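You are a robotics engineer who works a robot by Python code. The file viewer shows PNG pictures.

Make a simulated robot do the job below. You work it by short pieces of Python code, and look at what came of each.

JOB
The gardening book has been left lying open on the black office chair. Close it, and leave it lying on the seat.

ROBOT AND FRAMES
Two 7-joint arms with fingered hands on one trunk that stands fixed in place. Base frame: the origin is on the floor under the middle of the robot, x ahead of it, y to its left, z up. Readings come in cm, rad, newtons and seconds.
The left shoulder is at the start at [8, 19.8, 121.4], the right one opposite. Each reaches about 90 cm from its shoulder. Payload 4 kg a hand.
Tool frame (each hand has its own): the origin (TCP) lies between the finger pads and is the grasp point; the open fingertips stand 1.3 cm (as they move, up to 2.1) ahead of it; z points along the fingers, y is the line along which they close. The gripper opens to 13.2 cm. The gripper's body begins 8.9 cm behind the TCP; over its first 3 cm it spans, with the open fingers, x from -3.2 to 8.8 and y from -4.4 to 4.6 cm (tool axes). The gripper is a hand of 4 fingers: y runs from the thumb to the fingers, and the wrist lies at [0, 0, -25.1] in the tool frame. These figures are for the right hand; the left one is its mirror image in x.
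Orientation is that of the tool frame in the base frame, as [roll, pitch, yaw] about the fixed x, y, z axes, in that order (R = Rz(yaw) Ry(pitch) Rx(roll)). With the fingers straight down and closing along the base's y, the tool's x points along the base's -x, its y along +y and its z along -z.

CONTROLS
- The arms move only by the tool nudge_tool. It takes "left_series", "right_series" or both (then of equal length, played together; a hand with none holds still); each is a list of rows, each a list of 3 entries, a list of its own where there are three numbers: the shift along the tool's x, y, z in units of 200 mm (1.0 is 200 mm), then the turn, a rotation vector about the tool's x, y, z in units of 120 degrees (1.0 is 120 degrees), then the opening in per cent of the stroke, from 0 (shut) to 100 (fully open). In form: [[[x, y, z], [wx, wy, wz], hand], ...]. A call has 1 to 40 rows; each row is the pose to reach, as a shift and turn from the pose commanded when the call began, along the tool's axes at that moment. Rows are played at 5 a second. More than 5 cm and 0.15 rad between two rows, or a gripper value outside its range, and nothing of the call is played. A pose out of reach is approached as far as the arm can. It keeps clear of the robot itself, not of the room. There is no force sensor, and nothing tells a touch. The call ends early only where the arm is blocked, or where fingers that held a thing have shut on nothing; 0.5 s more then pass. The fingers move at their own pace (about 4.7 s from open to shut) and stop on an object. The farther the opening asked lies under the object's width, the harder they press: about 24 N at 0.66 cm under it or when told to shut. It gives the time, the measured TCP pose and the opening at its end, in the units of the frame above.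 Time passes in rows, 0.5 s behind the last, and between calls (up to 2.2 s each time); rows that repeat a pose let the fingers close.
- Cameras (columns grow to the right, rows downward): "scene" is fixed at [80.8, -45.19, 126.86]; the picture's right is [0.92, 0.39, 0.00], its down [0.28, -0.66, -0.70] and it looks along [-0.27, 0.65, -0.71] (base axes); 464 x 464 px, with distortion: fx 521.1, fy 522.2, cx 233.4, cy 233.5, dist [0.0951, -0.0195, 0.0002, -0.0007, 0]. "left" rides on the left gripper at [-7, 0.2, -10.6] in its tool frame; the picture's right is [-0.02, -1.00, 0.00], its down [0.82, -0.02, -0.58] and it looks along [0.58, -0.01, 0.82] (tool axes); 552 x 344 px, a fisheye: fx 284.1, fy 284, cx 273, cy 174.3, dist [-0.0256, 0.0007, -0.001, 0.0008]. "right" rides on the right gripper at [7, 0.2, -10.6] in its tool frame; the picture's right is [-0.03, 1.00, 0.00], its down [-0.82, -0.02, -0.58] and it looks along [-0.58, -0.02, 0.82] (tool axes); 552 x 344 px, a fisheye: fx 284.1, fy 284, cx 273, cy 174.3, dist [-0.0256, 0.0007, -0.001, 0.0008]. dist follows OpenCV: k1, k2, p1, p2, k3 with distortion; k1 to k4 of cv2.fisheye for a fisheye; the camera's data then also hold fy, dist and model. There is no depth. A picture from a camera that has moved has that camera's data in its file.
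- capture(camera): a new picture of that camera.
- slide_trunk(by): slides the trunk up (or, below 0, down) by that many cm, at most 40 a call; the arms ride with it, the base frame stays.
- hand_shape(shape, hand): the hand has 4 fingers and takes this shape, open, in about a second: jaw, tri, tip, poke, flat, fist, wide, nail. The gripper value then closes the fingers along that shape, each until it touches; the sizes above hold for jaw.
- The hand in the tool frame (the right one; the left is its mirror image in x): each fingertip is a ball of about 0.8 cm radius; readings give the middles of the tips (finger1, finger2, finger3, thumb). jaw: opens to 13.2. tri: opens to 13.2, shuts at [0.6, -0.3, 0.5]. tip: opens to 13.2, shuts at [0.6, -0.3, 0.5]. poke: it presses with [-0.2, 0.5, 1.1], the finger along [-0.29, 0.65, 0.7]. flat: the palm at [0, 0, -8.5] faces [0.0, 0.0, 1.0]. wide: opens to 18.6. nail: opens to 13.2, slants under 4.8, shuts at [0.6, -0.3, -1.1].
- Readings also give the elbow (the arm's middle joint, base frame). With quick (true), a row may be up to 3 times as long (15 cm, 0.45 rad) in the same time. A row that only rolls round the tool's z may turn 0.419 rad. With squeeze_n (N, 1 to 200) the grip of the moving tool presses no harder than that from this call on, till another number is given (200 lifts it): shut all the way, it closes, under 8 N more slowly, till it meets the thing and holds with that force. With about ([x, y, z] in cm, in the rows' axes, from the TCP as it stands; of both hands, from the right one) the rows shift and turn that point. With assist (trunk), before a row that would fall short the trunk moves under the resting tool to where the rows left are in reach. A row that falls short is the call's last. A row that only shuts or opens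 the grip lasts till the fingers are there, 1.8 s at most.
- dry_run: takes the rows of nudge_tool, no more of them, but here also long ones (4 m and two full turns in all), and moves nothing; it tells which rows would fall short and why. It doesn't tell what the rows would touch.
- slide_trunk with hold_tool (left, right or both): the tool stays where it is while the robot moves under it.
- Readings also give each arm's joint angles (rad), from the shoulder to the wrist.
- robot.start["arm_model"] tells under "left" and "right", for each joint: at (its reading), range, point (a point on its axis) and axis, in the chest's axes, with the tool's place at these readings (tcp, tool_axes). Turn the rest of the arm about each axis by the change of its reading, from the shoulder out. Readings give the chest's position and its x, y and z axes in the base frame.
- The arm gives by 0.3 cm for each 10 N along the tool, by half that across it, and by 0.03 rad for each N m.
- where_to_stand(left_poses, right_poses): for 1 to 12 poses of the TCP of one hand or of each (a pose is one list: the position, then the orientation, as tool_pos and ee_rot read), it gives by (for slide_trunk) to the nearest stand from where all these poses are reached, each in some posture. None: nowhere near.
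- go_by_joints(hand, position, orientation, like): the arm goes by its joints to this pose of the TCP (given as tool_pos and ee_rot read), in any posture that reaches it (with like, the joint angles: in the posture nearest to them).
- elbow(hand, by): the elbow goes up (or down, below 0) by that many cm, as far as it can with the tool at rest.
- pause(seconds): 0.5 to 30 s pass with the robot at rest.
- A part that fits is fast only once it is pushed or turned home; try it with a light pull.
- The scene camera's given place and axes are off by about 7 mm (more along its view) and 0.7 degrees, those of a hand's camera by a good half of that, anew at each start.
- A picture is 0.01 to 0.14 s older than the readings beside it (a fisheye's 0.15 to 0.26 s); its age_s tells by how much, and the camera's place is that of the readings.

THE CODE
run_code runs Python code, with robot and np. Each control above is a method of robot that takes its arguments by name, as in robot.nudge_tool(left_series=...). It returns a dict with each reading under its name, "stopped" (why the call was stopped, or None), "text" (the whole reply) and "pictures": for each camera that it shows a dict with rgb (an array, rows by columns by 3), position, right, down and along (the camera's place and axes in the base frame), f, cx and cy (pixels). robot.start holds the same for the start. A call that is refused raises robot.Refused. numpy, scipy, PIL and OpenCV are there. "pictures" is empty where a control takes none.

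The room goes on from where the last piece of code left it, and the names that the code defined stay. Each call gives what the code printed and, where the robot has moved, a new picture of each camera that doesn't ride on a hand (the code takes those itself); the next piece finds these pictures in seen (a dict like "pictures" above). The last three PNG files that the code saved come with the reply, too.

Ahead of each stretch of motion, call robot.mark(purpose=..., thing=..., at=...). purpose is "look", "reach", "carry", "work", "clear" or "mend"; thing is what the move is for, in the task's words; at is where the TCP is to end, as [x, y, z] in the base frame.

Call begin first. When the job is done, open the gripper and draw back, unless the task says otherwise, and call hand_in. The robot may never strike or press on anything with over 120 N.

Request:
begin()

```text
The code runs in /workdir/runs/start0.
time_s: 0.0
left_tool_pos: [43.48, 26.63, 84.02]
left_ee_rot: [3.141, -0.001, -3.14]
left_opening: 13.19
left_shape: jaw
left_fingertips: [[-1.76, 7.44, 0.51], [1.88, 7.34, 0.53], [1.76, -7.35, 0.55], [-1.8, -7.37, 0.57]]
left_joint angles: [0.192, -0.614, 1.599, 0.967, 1.018, -2.541, 2.395]
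left_elbow: [14.49, 21.15, 101.39]
right_tool_pos: [44.5, -11.14, 88.13]
right_ee_rot: [3.141, -0.002, -3.141]
right_opening: 13.21
right_shape: jaw
right_fingertips: [[1.84, 7.4, 0.5], [-1.77, 7.41, 0.55], [-1.8, -7.35, 0.41], [1.78, -7.39, 0.49]]
right_joint angles: [-0.234, -0.485, 1.587, 0.96, 1.847, 2.861, 0.51]
right_elbow: [16.67, -17.6, 102.22]
trunk travel left (down, up): [-62.3, 21.7]
chest position: [0.16, -0.03, 121.34]
chest axes: [[1.0, -0.0002, -0.0016], [0.0002, 1.0, -0.0003], [0.0016, 0.0003, 1.0]]
at 0 s; pictures: scene
```

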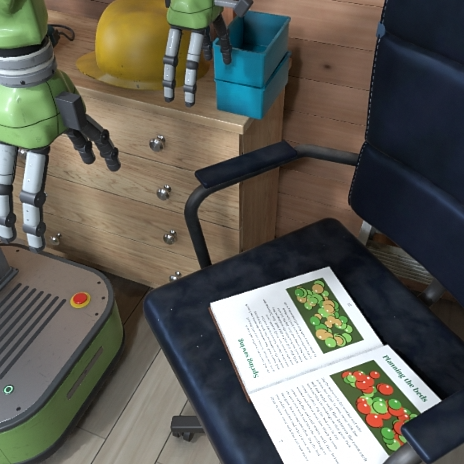

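```python
from PIL import Image
import cv2, json
print(robot.start.keys())
print(robot.start['arm_model'])
P={}
for c in ['scene','left','right']:
    r=robot.capture(camera=c)
    p=r['pictures'][c]; P[c]=p
    print(c,{k:v for k,v in p.items() if k!='rgb'})
    im=Image.fromarray(p['rgb']); im=im.resize((im.width*2,im.height*2),Image.LANCZOS); im.save(f'{c}0.png')
print(r['text'])
```

```text
dict_keys(['stopped', 'text', 'time_s', 'left_tool_pos', 'left_ee_rot', 'left_opening', 'left_shape', 'left_fingertips', 'left_joint angles', 'left_elbow', 'right_tool_pos', 'right_ee_rot', 'right_opening', 'right_shape', 'right_fingertips', 'right_joint angles', 'right_elbow', 'trunk travel left (down, up)', 'chest position', 'chest axes', 'pictures', 'arm_model'])
{'left': {'at': [0.19251, -0.61505, 1.59855, 0.96604, 1.017, -2.54207, 2.39512], 'range': [[-1.8675, 1.8675], [-1.15192, 2.16421], [-0.45379, 1.65806], [0.03491, 2.56563], [-2.86234, 2.86234], [-2.86234, 2.86234], [-3.00197, 3.00197]], 'point': [[7.79, 19.71, 10.04], [7.81, 19.72, 0.03], [-1.68, 17.87, -13.7], [14.01, 20.92, -19.98], [24.22, 22.91, -19.7], [43.13, 26.6, -12.0], [43.15, 26.6, -19.0]], 'axis': [[-0.0016, -0.0003, 1.0], [0.1913, -0.9815, 0.0], [0.1913, -0.9815, 0.0], [0.1913, -0.9815, 0.0], [-0.9114, -0.1776, -0.3713], [-0.6372, -0.5881, 0.4982], [-0.0025, -0.0007, 1.0]], 'slides': [False, False, False, False, False, False, False], 'tcp': [43.2, 26.62, -37.13], 'tool_axes': [[-1.0, 0.0004, -0.0025], [0.0004, 1.0, 0.0007], [0.0025, 0.0007, -1.0]]}, 'right': {'at': [-0.233, -0.48538, 1.58738, 0.95906, 1.84656, 2.86042, 0.50911], 'range': [[-1.8675, 1.8675], [-1.15192, 2.16421], [-0.45379, 1.65806], [0.03491, 2.56563], [-2.86234, 2.86234], [-2.86234, 2.86234], [-3.00197, 3.00197]], 'point': [[7.79, -19.79,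 10.02], [7.81, -19.79, 0.02], [0.21, -21.6, -14.85], [16.38, -17.76, -19.19], [26.41, -15.38, -17.76], [44.2, -11.15, -7.96], [44.22, -11.15, -14.96]], 'axis': [[0.0016, 0.0003, -1.0], [0.2309, -0.973, 0.0001], [0.2309, -0.973, 0.0001], [0.2309, -0.973, 0.0001], [0.8576, 0.2036, 0.4722], [0.7574, 0.422, -0.4983], [0.0023, 0.0005, -1.0]], 'slides': [False, False, False, False, False, False, False], 'tcp': [44.26, -11.14, -33.1], 'tool_axes': [[-1.0, 0.0004, -0.0023], [0.0004, 1.0, 0.0005], [0.0023, 0.0005, -1.0]]}}
scene {'position': array([ 80.8 , -45.19, 126.86]), 'right': array([0.9215, 0.3883, 0.    ]), 'down': array([ 0.2772, -0.6579, -0.7002]), 'along': array([-0.2719,  0.6452, -0.714 ]), 'f': 521.1, 'cx': 233.4, 'cy': 233.5, 'fy': 522.2, 'dist': array([ 0.0951, -0.0195,  0.0002, -0.0007,  0.    ]), 'model': 'radial', 'age_s': 0.058}
left {'position': array([50.45, 26.78, 94.57]), 'right': array([ 0.0238, -0.9997,  0.002 ]), 'down': array([-0.8154, -0.0182,  0.5786]), 'along': array([-0.5784, -0.0154, -0.8156]), 'f': 284.1, 'cx': 273.0, 'cy': 174.3, 'fy': 284.0, 'dist': array([-0.0256,  0.0007, -0.001 ,  0.0008]), 'model': 'fisheye', 'age_s': 0.191}
right {'position': array([ 37.51, -10.97,  98.79]), 'right': array([0.0254, 0.9997, 0.    ]), 'down': array([ 0.8165, -0.0208,  0.5771]), 'along': array([ 0.5769, -0.0147, -0.8167]), 'f': 284.1, 'cx': 273.0, 'cy': 174.3, 'fy': 284.0, 'dist': array([-0.0256,  0.0007, -0.001 ,  0.0008]), 'model': 'fisheye', 'age_s': 0.199}
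taken
at 0 s; pictures: scene0.png, left0.png, right0.png
```

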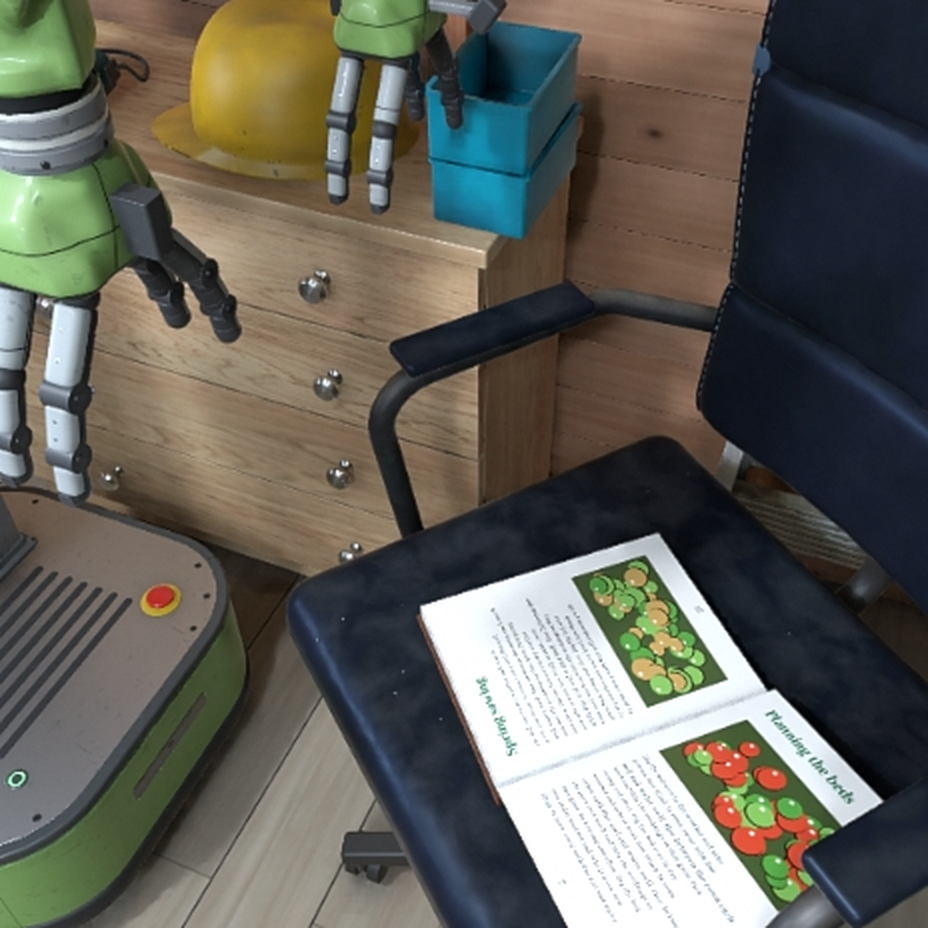

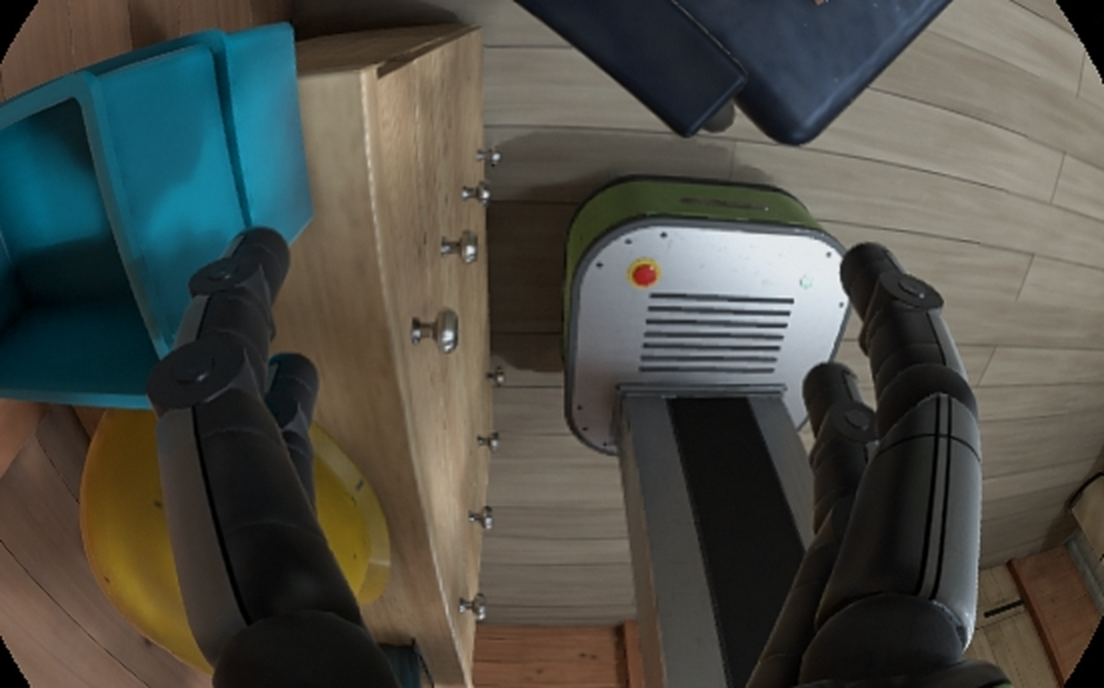

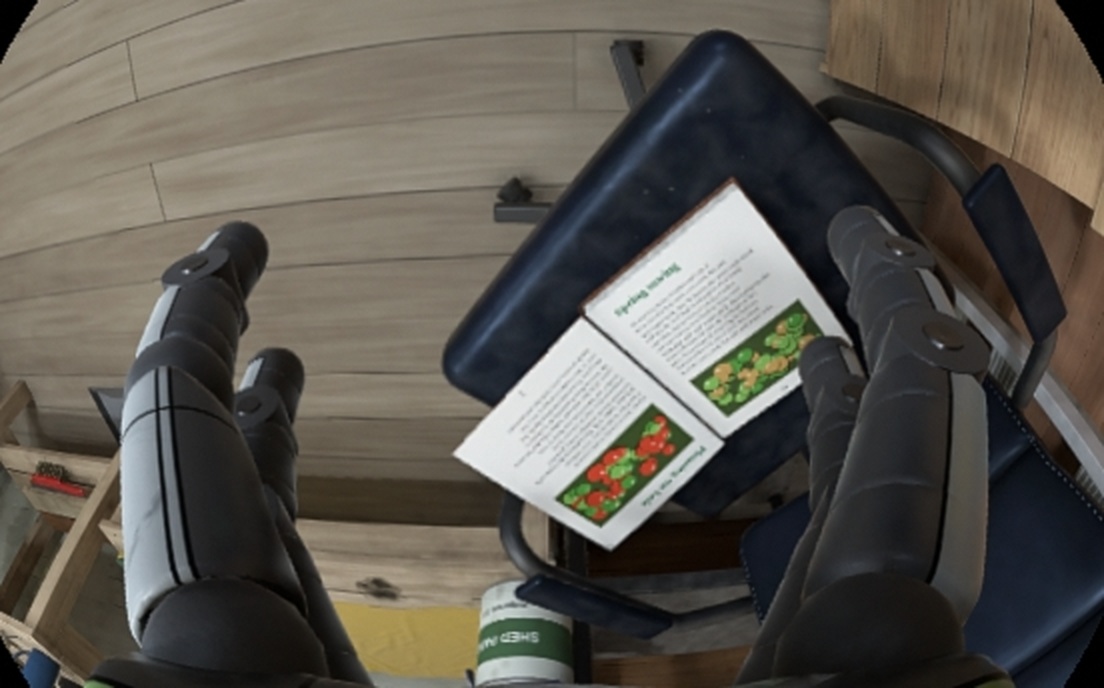

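```python
from PIL import ImageDraw
def crop(p,box,s,name,grid=10):
    im=Image.fromarray(p['rgb']).crop(box); im=im.resize((im.width*s,im.height*s),Image.BICUBIC)
    d=ImageDraw.Draw(im)
    if grid:
        for x in range((box[0]//grid+1)*grid,box[2],grid):
            X=(x-box[0]+.5)*s; d.line([(X,0),(X,6)],fill='yellow'); 
            if x%(2*grid)==0:d.text((X+2,6),str(x),fill='yellow')
        for y in range((box[1]//grid+1)*grid,box[3],grid):
            Y=(y-box[1]+.5)*s; d.line([(0,Y),(6,Y)],fill='yellow'); 
            if y%(2*grid)==0:d.text((8,Y-5),str(y),fill='yellow')
    im.save(name)
def ray(p,uv):
    K=np.array([[p['f'],0,p['cx']],[0,p['fy'],p['cy']],[0,0,1]])
    pt=np.array([[uv]],float)
    if p['model']=='fisheye': n=cv2.fisheye.undistortPoints(pt,K,np.array(p['dist'],float))[0,0]
    else: n=cv2.undistortPoints(pt,K,np.array(p['dist'],float))[0,0]
    d=n[0]*p['right']+n[1]*p['down']+p['along']
    return np.array(p['position'],float),d/np.linalg.norm(d)
def proj(p,X):
    X=np.atleast_2d(np.array(X,float))-p['position']
    c=np.stack([X@p['right'],X@p['down'],X@p['along']],1)
    K=np.array([[p['f'],0,p['cx']],[0,p['fy'],p['cy']],[0,0,1]])
    if p['model']=='fisheye':
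        r=np.hypot(c[:,0],c[:,1]); th=np.arctan2(r,c[:,2]); k=p['dist']
        td=th*(1+k[0]*th**2+k[1]*th**4+k[2]*th**6+k[3]*th**8)
        return np.stack([p['cx']+p['f']*td*c[:,0]/r,p['cy']+p['fy']*td*c[:,1]/r],1)
    return cv2.projectPoints(c,np.zeros(3),np.zeros(3),K,np.array(p['dist'],float))[0][:,0]
def tri(obs):
    A=np.zeros((3,3));b=np.zeros(3);R=[]
    for p,uv in obs:
        o,d=ray(p,uv);M=np.eye(3)-np.outer(d,d);A+=M;b+=M@o;R.append((o,M))
    X=np.linalg.solve(A,b)
    return X,[round(float(np.linalg.norm(M@(X-o))),2) for o,M in R]
def onz(p,uv,z):
    o,d=ray(p,uv);return o+d*(z-o[2])/d[2]
np.set_printoptions(precision=2,suppress=True)
crop(P['scene'],(190,240,464,464),4,'a.png')
crop(P['right'],(210,70,440,330),4,'b.png')
```

```text
at 0 s; pictures: a.png, b.png
```

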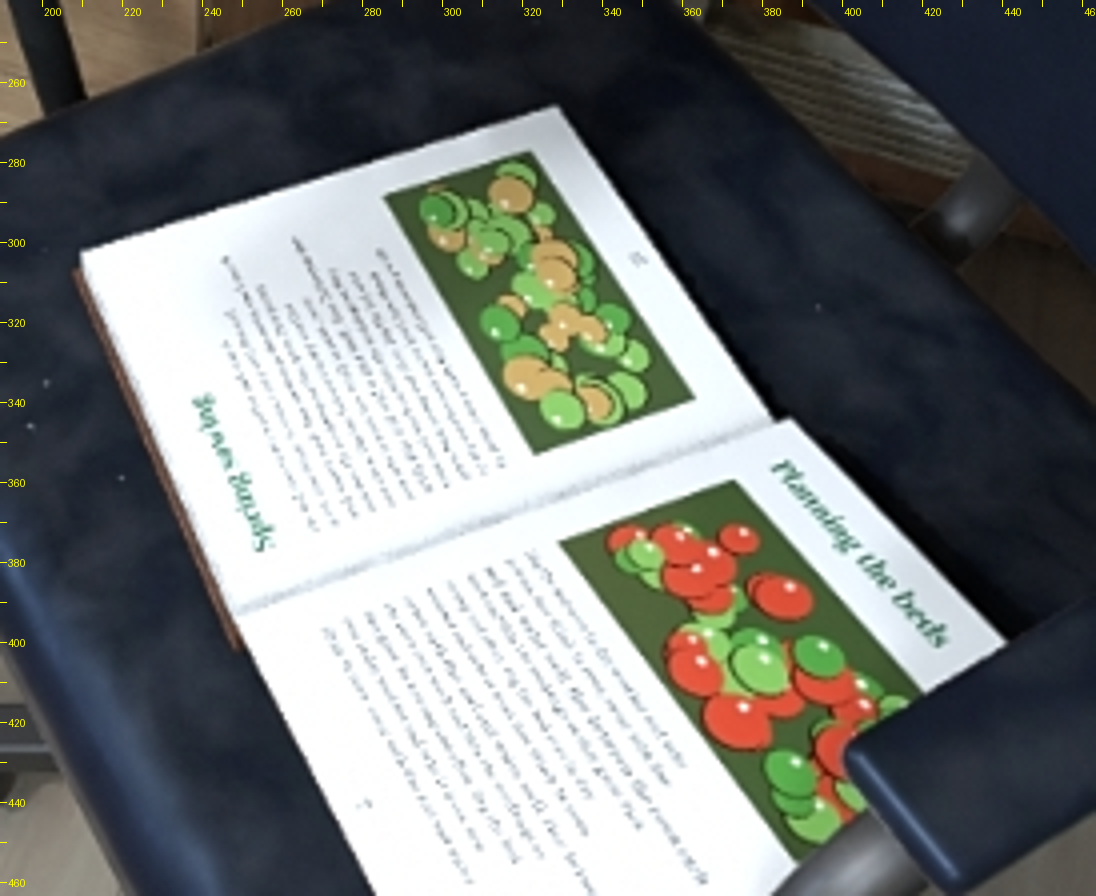

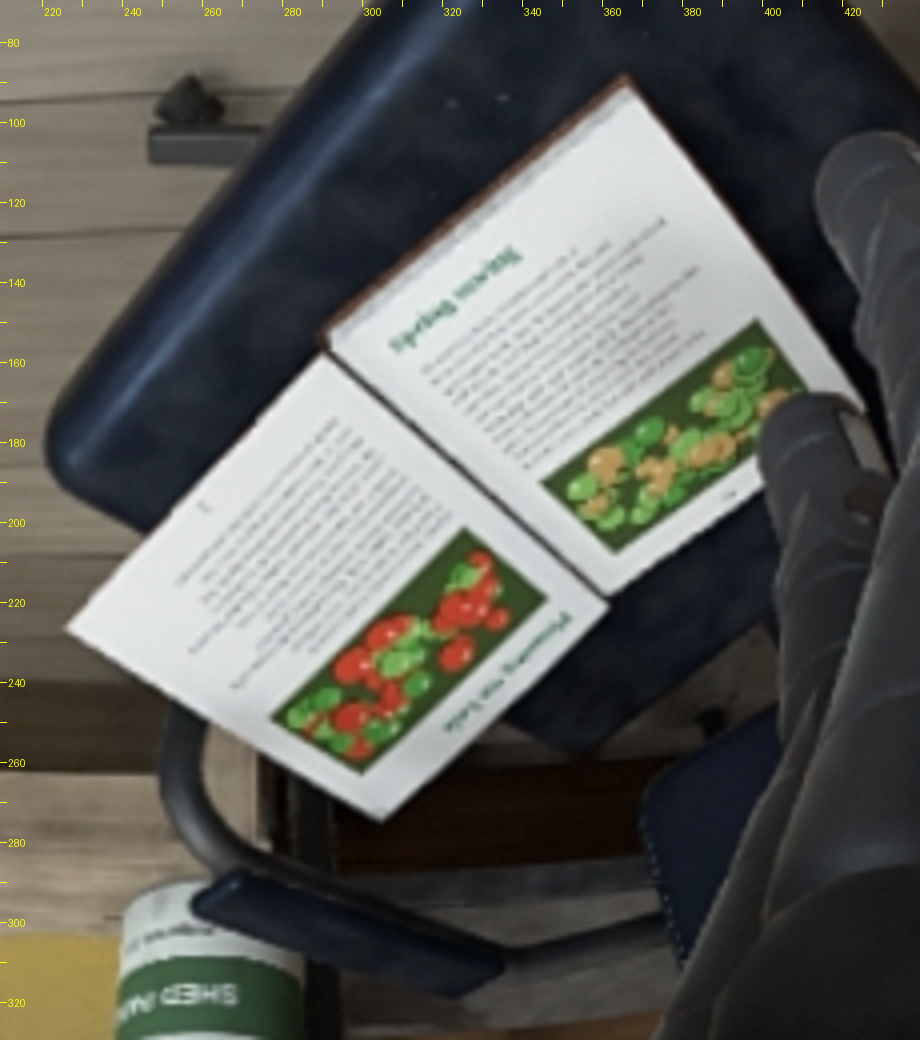

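```python
S=P['scene'];Rr=P['right']
def sa(x,y): return (190+x/4-.5,240+y/4-.5)
def rb(x,y): return (210+x/4-.5,70+y/4-.5)
pts={
'blk_outer_front':(sa(80,252),rb(629,90)),
'blk_spine_front':(sa(234,611),rb(331,346)),
'blk_spine_back':(sa(775,420),rb(611,596)),
'pic1_a':(sa(384,197),rb(757,318)),
'pic1_b':(sa(535,455),rb(540,482)),
'pic1_c':(sa(696,398),rb(615,555)),
'cov_spine_back':(sa(791,418),rb(610,606)),
'cov_spine_front':(sa(237,617),rb(323,351)),
'pic2_a':(sa(558,542),rb(465,526)),
'pic2_b':(sa(735,479),rb(549,599)),
'speck1':(sa(46,383),rb(503,98)),
'speck2':(sa(30,426),rb(452,103)),
'speck3':(sa(122,478),rb(433,195)),
'base_outer_front':(sa(73,272),rb(626,73)),
'base_spine_front':(sa(236,652),rb(317,336)),
'arm_a':(sa(848,750),rb(240,872)),
'arm_b':(sa(955,885),rb(195,908)),
}
X={}
for k,(a,b) in pts.items():
    X[k],e=tri([(S,a),(Rr,b)]);print(k,X[k],e)
```

```text
blk_outer_front [54.07  6.47 49.39] [0.26, 0.26]
blk_spine_front [67.31 -7.7  50.64] [0.23, 0.23]
blk_spine_back [85.12  9.53 50.77] [0.14, 0.14]
pic1_a [66.09 15.02 49.84] [0.12, 0.12]
pic1_b [76.33  3.95 50.46] [0.01, 0.01]
pic1_c [81.85  9.26 50.68] [0.07, 0.07]
cov_spine_back [85.67  9.54 51.15] [0.07, 0.07]
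cov_spine_front [67.51 -8.05 50.84] [0.29, 0.29]
pic2_a [78.29 -0.32 51.74] [0.04, 0.04]
pic2_b [84.11  5.26 51.84] [0.05, 0.05]
speck1 [55.16  0.57 47.82] [0.14, 0.14]
speck2 [55.47 -1.85 47.96] [0.23, 0.23]
speck3 [60.24 -2.62 48.04] [0.18, 0.18]
base_outer_front [53.69  6.66 47.63] [0.09, 0.09]
base_spine_front [67.72 -8.36 48.91] [0.18, 0.18]
arm_a [ 88.12 -12.87  67.46] [0.13, 0.13]
arm_b [ 91.39 -15.48  67.69] [0.03, 0.03]
at 0 s; pictures: none, as the robot has not moved
```

```python
A=X['cov_spine_front'];B=X['cov_spine_back'];s=(B-A)/np.linalg.norm(B-A)
print('spine',s,np.linalg.norm(B-A),np.degrees(np.arctan2(s[1],s[0])))
u=np.cross(s,[0,0,1.]);u/=np.linalg.norm(u);w=np.cross(u,s);print(u,w)
def loc(Xp): return np.array([(Xp-A)@s,(Xp-A)@u,(Xp-A)@w])
for k in X: print(k,loc(X[k]))
for nm,uv,O in [('outer_front',rb(65,628),A),('outer_back',rb(382,823),B),('pic2_c',rb(271,718),X['pic2_a']),('pic2_d',rb(362,775),X['pic2_b'])]:
    o,d=ray(Rr,uv);t=((O-o)@s)/(d@s);Xp=o+t*d;l=loc(Xp);print(nm,Xp,l,np.hypot(l[1],l[2]),np.degrees(np.arctan2(l[2],l[1])))
    for z in [50,52,54,56,58,60]: print('   ',z,loc(onz(Rr,uv,z)))
for nm,uv,O in [('front edge',sa(375,895),A),('back edge',sa(1007,643),B),('pic',sa(800,862),X['pic2_a']),('pic',sa(925,690),X['pic2_b'])]:
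    o,d=ray(S,uv);t=((O-o)@s)/(d@s);Xp=o+t*d;l=loc(Xp);print(nm,Xp,l,np.hypot(l[1],l[2]),np.degrees(np.arctan2(l[2],l[1])))
crop(P['scene'],(120,100,464,464),3,'a.png')
crop(P['right'],(200,0,552,344),3,'b.png')
crop(P['left'],(240,0,500,100),4,'c.png')
```

```text
spine [0.72 0.7  0.01] 25.27861289959202 44.086012844542864
[ 0.7  -0.72  0.  ] [-0.01 -0.01  1.  ]
blk_outer_front [  0.43 -19.78  -1.45]
blk_spine_front [ 0.09 -0.4  -0.2 ]
blk_spine_back [24.87 -0.37 -0.37]
pic1_a [ 15.02 -17.56  -1.19]
pic1_b [14.68 -2.48 -0.55]
pic1_c [22.34 -2.45 -0.43]
cov_spine_back [25.28  0.   -0.  ]
cov_spine_front [0. 0. 0.]
pic2_a [13.13  1.94  0.74]
pic2_b [21.19  1.98  0.75]
speck1 [ -2.91 -14.78  -2.99]
speck2 [ -4.37 -12.83  -2.83]
speck3 [-1.48 -8.96 -2.78]
base_outer_front [  0.27 -20.18  -3.21]
base_spine_front [-0.08  0.37 -1.93]
arm_a [11.65 17.79 16.48]
arm_b [12.19 21.95 16.71]
outer_front [ 81.26 -22.34  56.11] [-0.   19.83  5.27] 20.517382999527133 14.889921201487184
    50 [ 3.3  25.36 -0.88]
    52 [ 2.22 23.55  1.13]
    54 [ 1.14 21.74  3.14]
    56 [ 0.06 19.93  5.16]
    58 [-1.02 18.12  7.17]
    60 [-2.09 16.31  9.18]
outer_back [98.97 -4.3  57.11] [25.28 19.19  5.96] 20.096376900591665 17.252931891898697
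    50 [33.51 25.66 -1.24]
    52 [31.19 23.84  0.78]
    54 [28.88 22.02  2.81]
    56 [26.56 20.2   4.84]
    58 [24.24 18.38  6.87]
    60 [21.93 16.56  8.9 ]
pic2_c [ 88.84 -11.29  56.25] [13.13 17.17  5.25] 17.9512432869315 17.002467866994976
    50 [18.44 22.45 -1.06]
    52 [16.74 20.76  0.96]
    54 [15.04 19.07  2.98]
    56 [13.34 17.38  5.  ]
    58 [11.64 15.69  7.02]
    60 [ 9.94 14.    9.04]
pic2_d [94.69 -5.74 56.28] [21.19 17.24  5.18] 18.006265730800926 16.722018095457866
    50 [27.72 22.56 -1.18]
    52 [25.64 20.87  0.85]
    54 [23.56 19.17  2.88]
    56 [21.48 17.48  4.9 ]
    58 [19.4  15.78  6.93]
    60 [17.32 14.09  8.95]
front edge [ 76.17 -17.06  54.91] [-0.   12.5   4.07] 13.145929523453848 18.027839764656473
back edge [94.3   0.56 54.69] [25.28 12.45  3.54] 12.942684246300518 15.881948381495963
pic [ 88.71 -11.16  56.57] [13.13 16.98  5.57] 17.874062920298773 18.165711157892137
pic [91.8  -2.74 55.19] [21.19 13.08  4.09] 13.70577216957916 17.38126753721093
at 0 s; pictures: a.png, b.png, c.png
```

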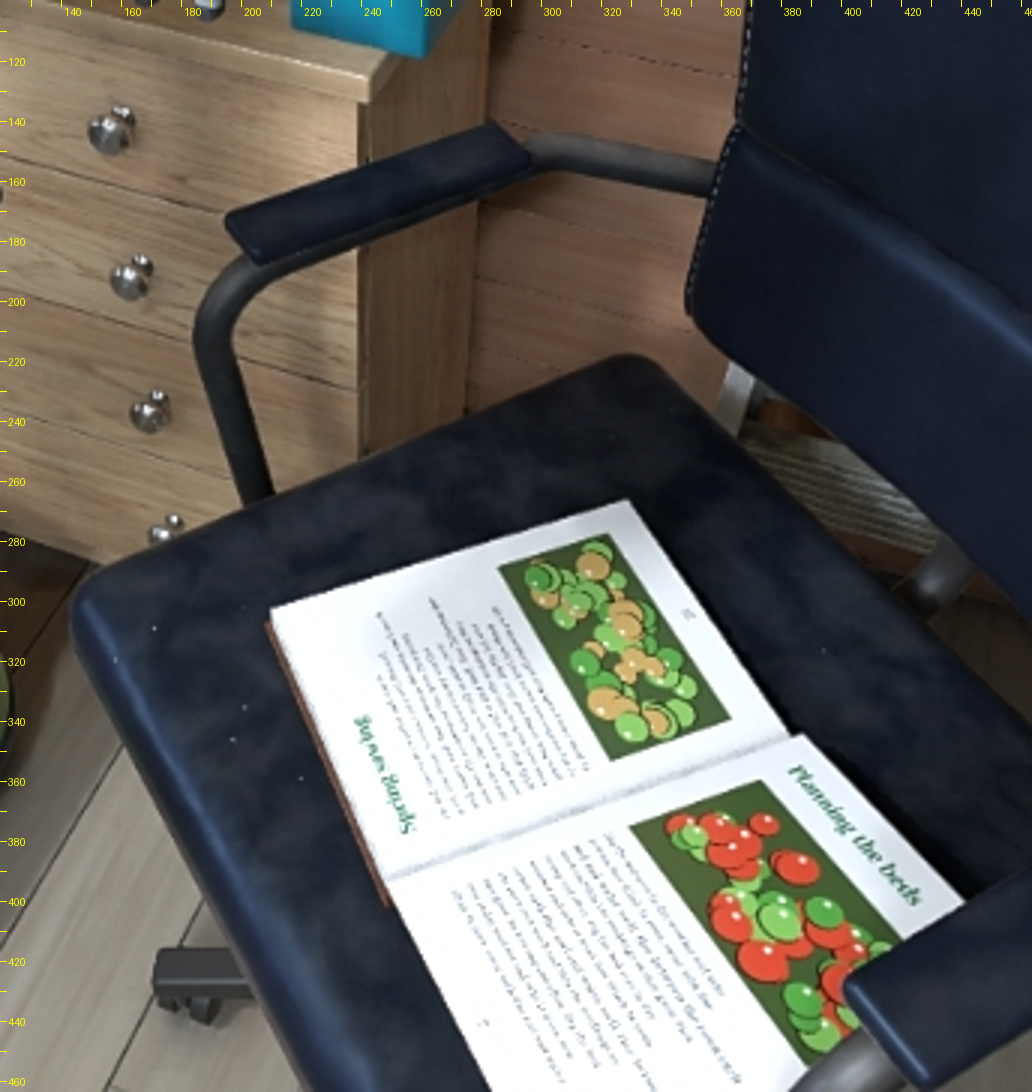

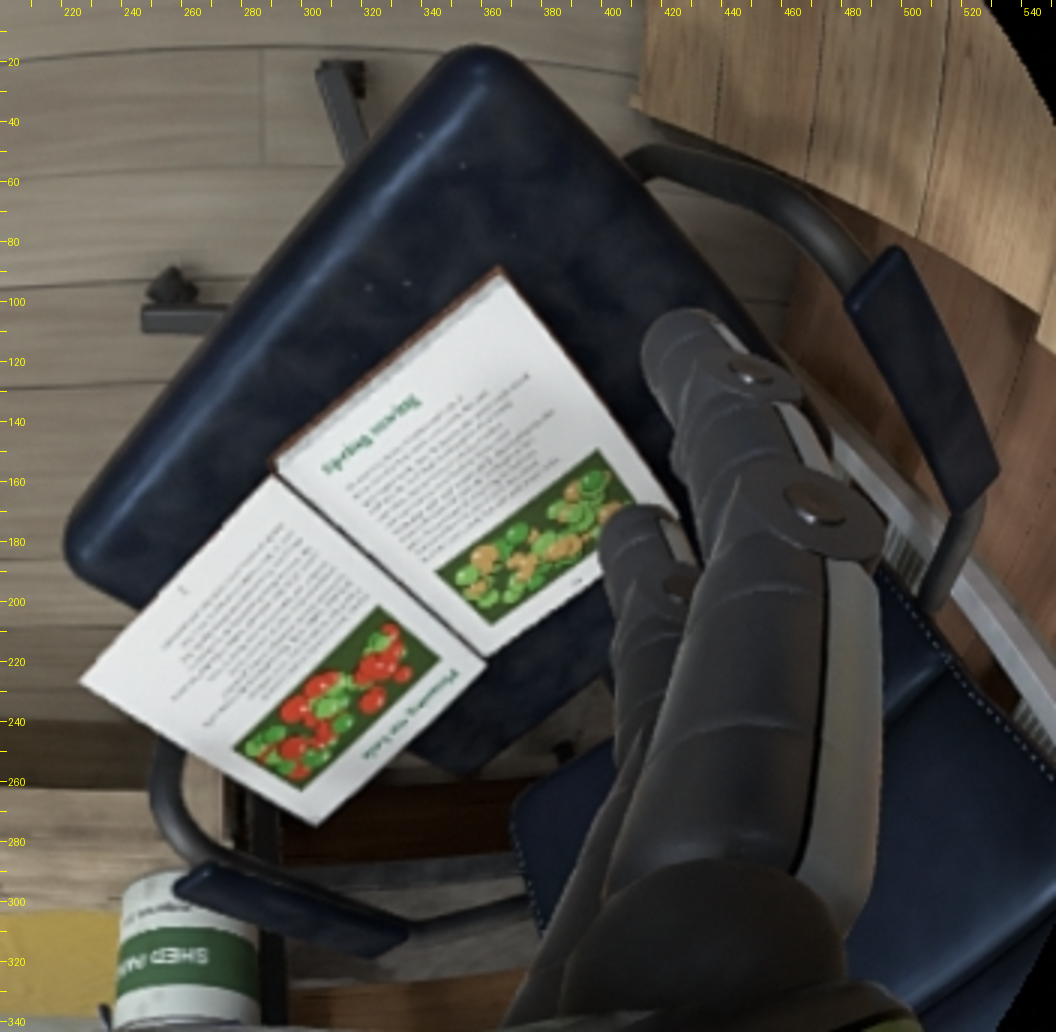

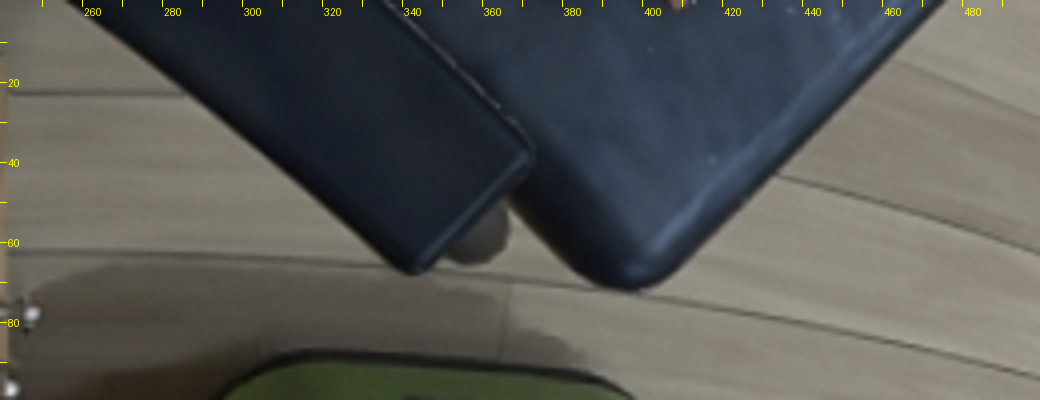

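```python
L=P['left']
def s2(x,y): return (x/2-.5,y/2-.5)
def s3(x,y): return (120+x/3-.5,100+y/3-.5)
def r3(x,y): return (200+x/3-.5,y/3-.5)
def l4(x,y): return (240+x/4-.5,y/4-.5)
T={
'dresser top corner':[(S,s3(368,80)),(L,s2(364,68))],
'knob top':[(S,s3(106,135)),(L,s2(450,331))],
'knob2':[(S,s3(128,281)),(L,s2(472,246))],
'estop':[(S,s2(160,597)),(L,s2(646,273))],
'far arm inner front':[(S,s3(257,259)),(L,l4(530,155)),(Rr,r3(850,300))],
'far arm outer front':[(S,s3(226,217)),(L,l4(415,270)),(Rr,r3(899,248))],
'far arm inner back':[(S,s3(531,155)),(Rr,r3(958,512))],
'far arm outer back':[(S,s3(494,123)),(Rr,r3(999,470))],
'bin bottom corner':[(S,s2(523,238)),(L,s2(298,100))],
'bin bottom corner2':[(S,s2(434,219)),(L,s2(313,215))],
'speckA':[(S,s3(154,628)),(Rr,r3(463,165)),(L,l4(713,160))],
'speck1':[(S,s3(245,707)),(Rr,r3(407,283)),(L,l4(791,6))],
'back corner':[(S,s3(691,316)),(Rr,r3(880,570))],
}
for k,o in T.items():
    x,e=tri(o);X[k]=x;print(k,x,e,'loc',loc(x))
for nm,uv in [('seat FL',r3(480,50)),('seat FR',r3(68,550)),('front mid',r3(235,320)),('right side',r3(135,608)),('seat BR',r3(470,772))]:
    x=onz(Rr,uv,46);print(nm,x,loc(x))
for nm,uv in [('near arm back inner',r3(410,930)),('near arm back outer',r3(375,957))]:
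    for z in (66,67.5,69): x=onz(Rr,uv,z);print(nm,x,loc(x))
crop(P['left'],(100,0,330,260),4,'c.png')
crop(P['scene'],(0,0,300,260),3,'a.png')
```

```text
dresser top corner [48.13 35.38 68.24] [0.54, 0.54] loc [ 16.5  -44.68  17.2 ]
knob top [28.74 33.21 60.44] [0.84, 0.84] loc [  0.98 -56.61   9.59]
knob2 [28.9  33.25 46.5 ] [0.78, 0.78] loc [  0.95 -56.53  -4.36]
estop [15.48 12.22 25.29] [0.74, 0.74] loc [-23.58 -50.77 -25.27]
far arm inner front [47.93 17.7  67.56] [1.07, 0.65, 0.85] loc [  4.06 -32.12  16.67]
far arm outer front [44.75 20.24 67.74] [1.01, 0.59, 0.71] loc [  3.54 -36.16  16.86]
far arm inner back [60.26 34.95 66.58] [0.46, 0.46] loc [ 24.89 -35.93  15.44]
far arm outer back [56.93 37.35 66.72] [0.59, 0.59] loc [ 24.17 -39.97  15.59]
bin bottom corner [48.46 39.9  67.42] [2.35, 2.35] loc [ 19.87 -47.69  16.34]
bin bottom corner2 [41.02 38.63 68.67] [0.7, 0.7] loc [ 13.67 -51.96  17.67]
speckA [47.29  2.77 49.44] [0.92, 0.59, 0.65] loc [ -7.02 -21.84  -1.32]
speck1 [54.98 -0.22 49.41] [0.74, 0.55, 0.57] loc [ -3.57 -14.34  -1.39]
back corner [71.81 38.36 56.71] [2.56, 2.56] loc [ 35.45 -30.34   5.44]
seat FL [39.77  4.8  46.  ] [-11.04 -28.54  -4.71]
seat FR [ 76.95 -23.94  46.  ] [-4.33 17.98 -4.79]
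front mid [ 58.3  -10.54  46.  ] [-8.41 -4.62 -4.74]
right side [ 83.03 -19.15  46.  ] [ 3.36 18.77 -4.88]
seat BR [106.84  13.1   46.  ] [42.9  12.17 -5.36]
near arm back inner [102.71   3.26  66.  ] [33.33 16.36 14.76]
near arm back inner [99.72  2.61 67.5 ] [30.75 14.76 16.29]
near arm back inner [96.74  1.96 69.  ] [28.17 13.15 17.82]
near arm back outer [107.74   0.87  66.  ] [35.28 21.58 14.74]
near arm back outer [104.53   0.33  67.5 ] [32.62 19.73 16.27]
near arm back outer [101.32  -0.21  69.  ] [29.95 17.89 17.8 ]
at 0 s; pictures: c.png, a.png
```

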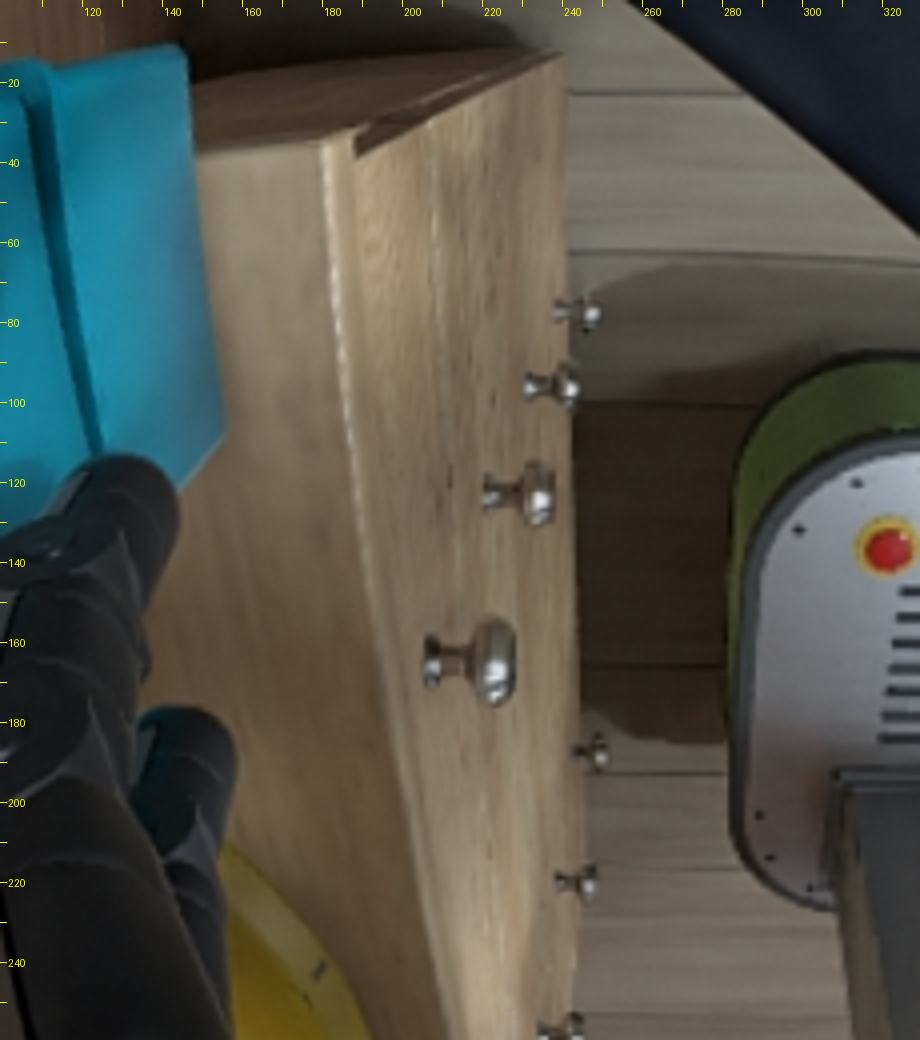

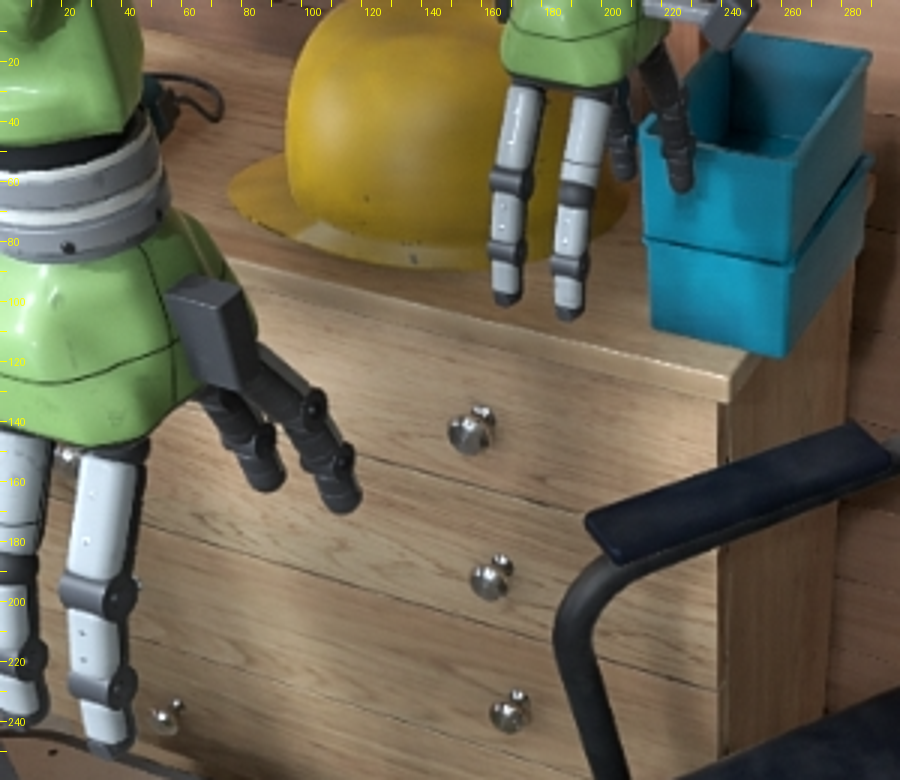

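```python
from scipy.spatial.transform import Rotation as Rot
st=robot.start
def pose(r,h): return np.array(r[h+'_tool_pos'],float),Rot.from_euler('xyz',r[h+'_ee_rot']).as_matrix()
def tips(r,h):
    p,R=pose(r,h);return p+np.array(r[h+'_fingertips'])@R.T
def overlay(p,box,s,name,ptsl,rad=None):
    crop(p,box,s,name);im=Image.open(name);d=ImageDraw.Draw(im)
    for x in ptsl:
        uv=proj(p,x)[0];cx=(uv[0]-box[0]+.5)*s;cy=(uv[1]-box[1]+.5)*s
        r_=3 if rad is None else rad/np.linalg.norm(x-p['position'])*p['f']*s
        d.ellipse([cx-r_,cy-r_,cx+r_,cy+r_],outline='red')
    im.save(name)
allt=list(tips(st,'left'))+list(tips(st,'right'))
print(proj(S,allt)); print(proj(Rr,allt[4:])); print(proj(L,allt[:4]))
overlay(S,(0,30,250,270),4,'a.png',allt,0.8)
overlay(Rr,(70,80,490,240),3,'b.png',allt[4:],0.8)
overlay(L,(70,80,490,240),3,'c.png',allt[:4],0.8)
```

```text
[[221.86  51.39]
 [202.66  47.8 ]
 [164.06  88.78]
 [184.25  93.75]
 [ 79.24 149.38]
 [104.7  156.86]
 [ 25.74 236.26]
 [ -3.02 227.47]]
[[426.75 124.47]
 [410.4  184.03]
 [139.39 191.57]
 [120.22 132.73]]
[[117.34 126.76]
 [135.89 187.01]
 [406.43 189.38]
 [425.27 131.04]]
at 0 s; pictures: a.png, b.png, c.png
```

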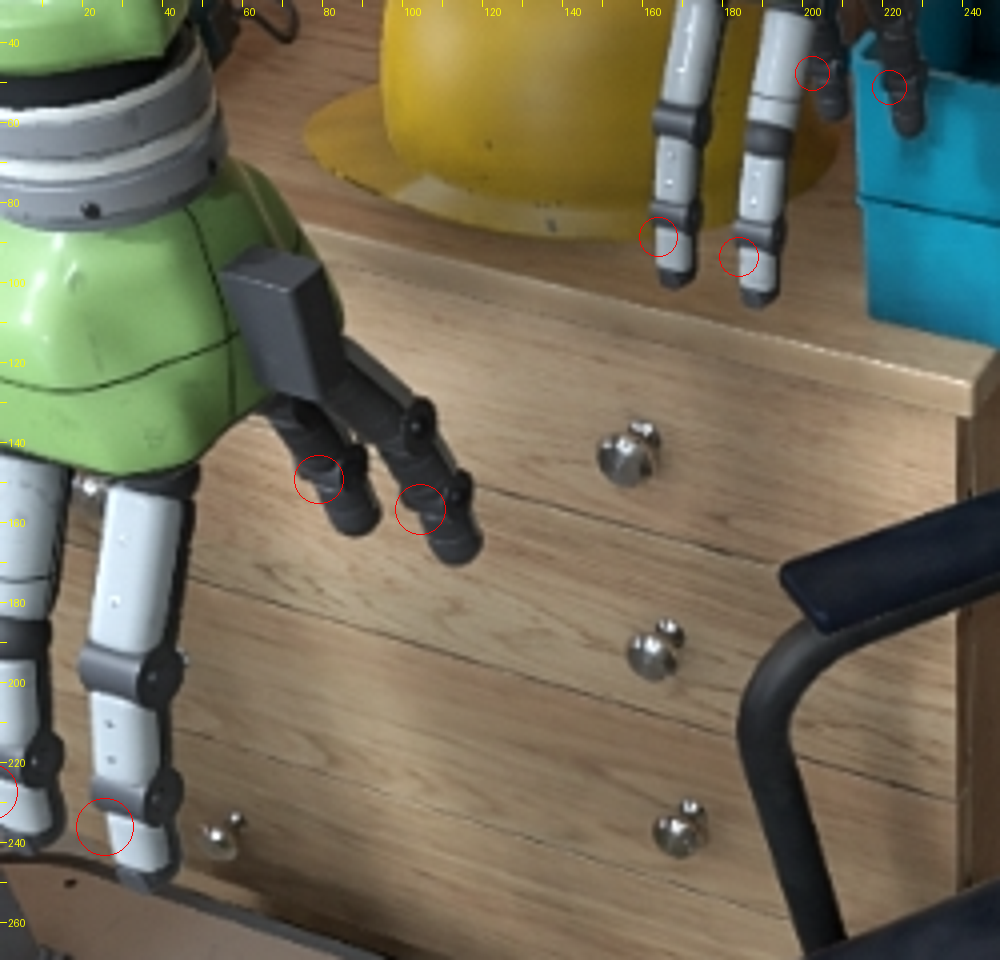

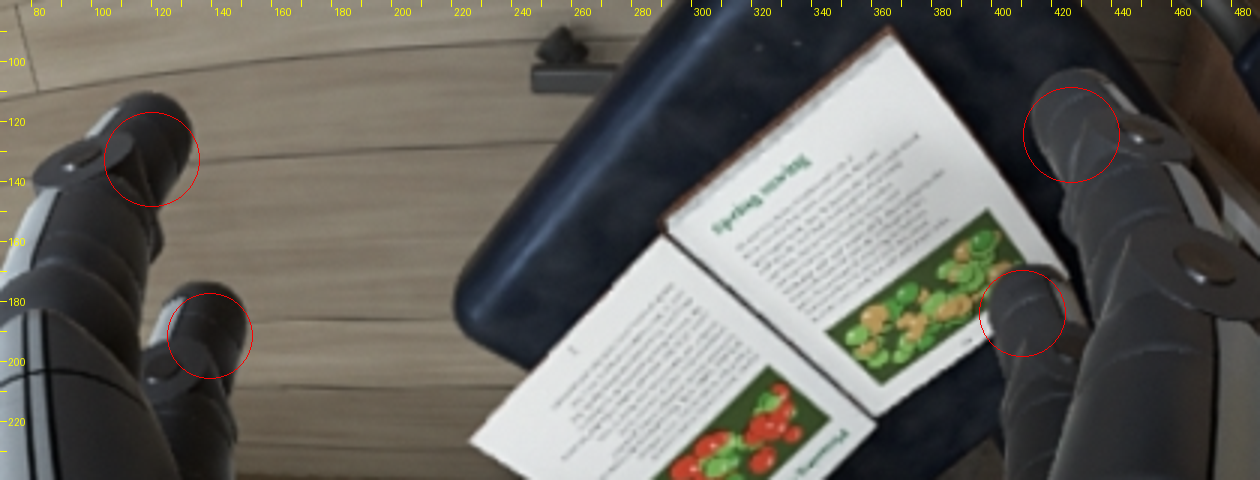

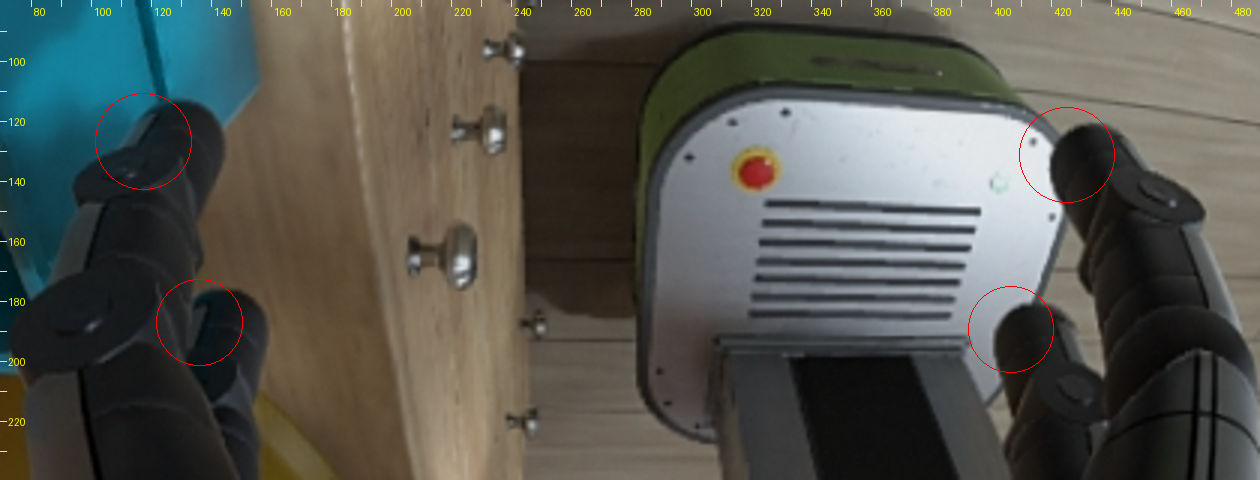

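```python
from scipy.optimize import least_squares
def cs(x,y): return (x/4-.5,30+y/4-.5)
def ch(x,y): return (70+x/3-.5,80+y/3-.5)
S['cam']='scene';Rr['cam']='right';L['cam']='left'
known=[(S,cs(*a),t) for a,t in zip([(908,120),(833,104),(677,271),(759,289),(354,510),(455,539),(145,860),(27,822)],allt)]
known+=[(Rr,ch(*a),t) for a,t in zip([(1075,112),(1026,304),(206,320),(148,135)],allt[4:])]
known+=[(L,ch(*a),t) for a,t in zip([(181,143),(228,329),(1034,343),(1093,166)],allt[:4])]
OBS={k:[(S,a),(Rr,b)] for k,(a,b) in pts.items()}
for k in T:
    if k not in('bin bottom corner','back corner','bin bottom corner2'): OBS[k]=T[k]
CI={'scene':0,'right':1,'left':2}
def corr(p,th):
    t=th[6*CI[p['cam']]:6*CI[p['cam']]+6]
    M=np.stack([p['right'],p['down'],p['along']],1);M2=M@Rot.from_rotvec(t[3:]).as_matrix()
    q=dict(p);q['position']=p['position']+M@t[:3];q['right'],q['down'],q['along']=M2.T;return q
sig=np.array([.5,.5,.9,.009,.009,.009]+[.3,.3,.4,.005,.005,.005]*2)
def BA():
    keys=list(OBS);x0=np.concatenate([np.zeros(18)]+[tri(OBS[k])[0] for k in keys])
    def f(x):
        th=x[:18];r=[th/sig];C={}
        def c(p):
            if id(p) not in C:C[id(p)]=corr(p,th)
            return C[id(p)]
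        for p,uv,t in known:r.append((proj(c(p),t)[0]-uv)/1.5)
        for i,k in enumerate(keys):
            for p,uv in OBS[k]:r.append((proj(c(p),x[18+3*i:21+3*i])[0]-uv)/(0.5 if k.startswith(('pic','speck')) else 1.0))
        return np.concatenate(r)
    so=least_squares(f,x0,loss='soft_l1',x_scale='jac')
    return so.x[:18],{k:so.x[18+3*i:21+3*i] for i,k in enumerate(keys)},so
th,X,so=BA();print(th/sig,np.sqrt(np.mean(so.fun**2)))
for k in X:print(k,X[k],tri([(corr(p,th),uv) for p,uv in OBS[k]])[1])
```

```text
[-0.76 -0.91 -1.14  0.6  -0.47 -0.02 -0.01  0.98  0.46 -0.41  0.26  0.01
 -2.   -0.44 -0.29 -0.28  0.17 -0.37] 0.42932804066970925
blk_outer_front [53.7   5.66 51.7 ] [0.17, 0.17]
blk_spine_front [66.75 -7.88 52.16] [0.04, 0.04]
blk_spine_back [84.36  9.12 52.15] [0.07, 0.07]
pic1_a [65.46 14.15 51.84] [0.04, 0.04]
pic1_b [75.64  3.58 51.97] [0.0, 0.0]
pic1_c [81.11  8.83 52.13] [0.0, 0.0]
cov_spine_back [84.91  9.16 52.51] [0.0, 0.0]
cov_spine_front [66.96 -8.2  52.34] [0.1, 0.1]
pic2_a [77.61 -0.57 53.1 ] [0.0, 0.0]
pic2_b [83.38  4.95 53.16] [0.01, 0.01]
speck1 [54.8   0.06 49.85] [0.06, 0.02, 0.05]
speck2 [55.08 -2.33 50.05] [0.02, 0.02]
speck3 [59.76 -3.02 49.95] [0.01, 0.01]
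base_outer_front [53.34  5.81 50.05] [0.01, 0.01]
base_spine_front [67.17 -8.54 50.43] [0.02, 0.02]
arm_a [ 87.63 -12.77  68.14] [0.09, 0.09]
arm_b [ 90.93 -15.4   68.27] [0.03, 0.03]
dresser top corner [47.89 35.31 69.71] [0.01, 0.01]
knob top [28.12 33.72 60.89] [0.01, 0.01]
knob2 [28.41 33.64 47.18] [0.02, 0.02]
estop [14.67 12.61 25.46] [0.1, 0.1]
far arm inner front [47.77 17.92 68.05] [0.14, 0.09, 0.17]
far arm outer front [44.59 20.49 68.23] [0.04, 0.02, 0.03]
far arm inner back [59.77 33.56 68.25] [0.01, 0.01]
far arm outer back [56.52 35.78 68.46] [0.09, 0.09]
speckA [47.13  3.01 49.9 ] [0.02, 0.03, 0.05]
at 0 s; pictures: none, as the robot has not moved
```

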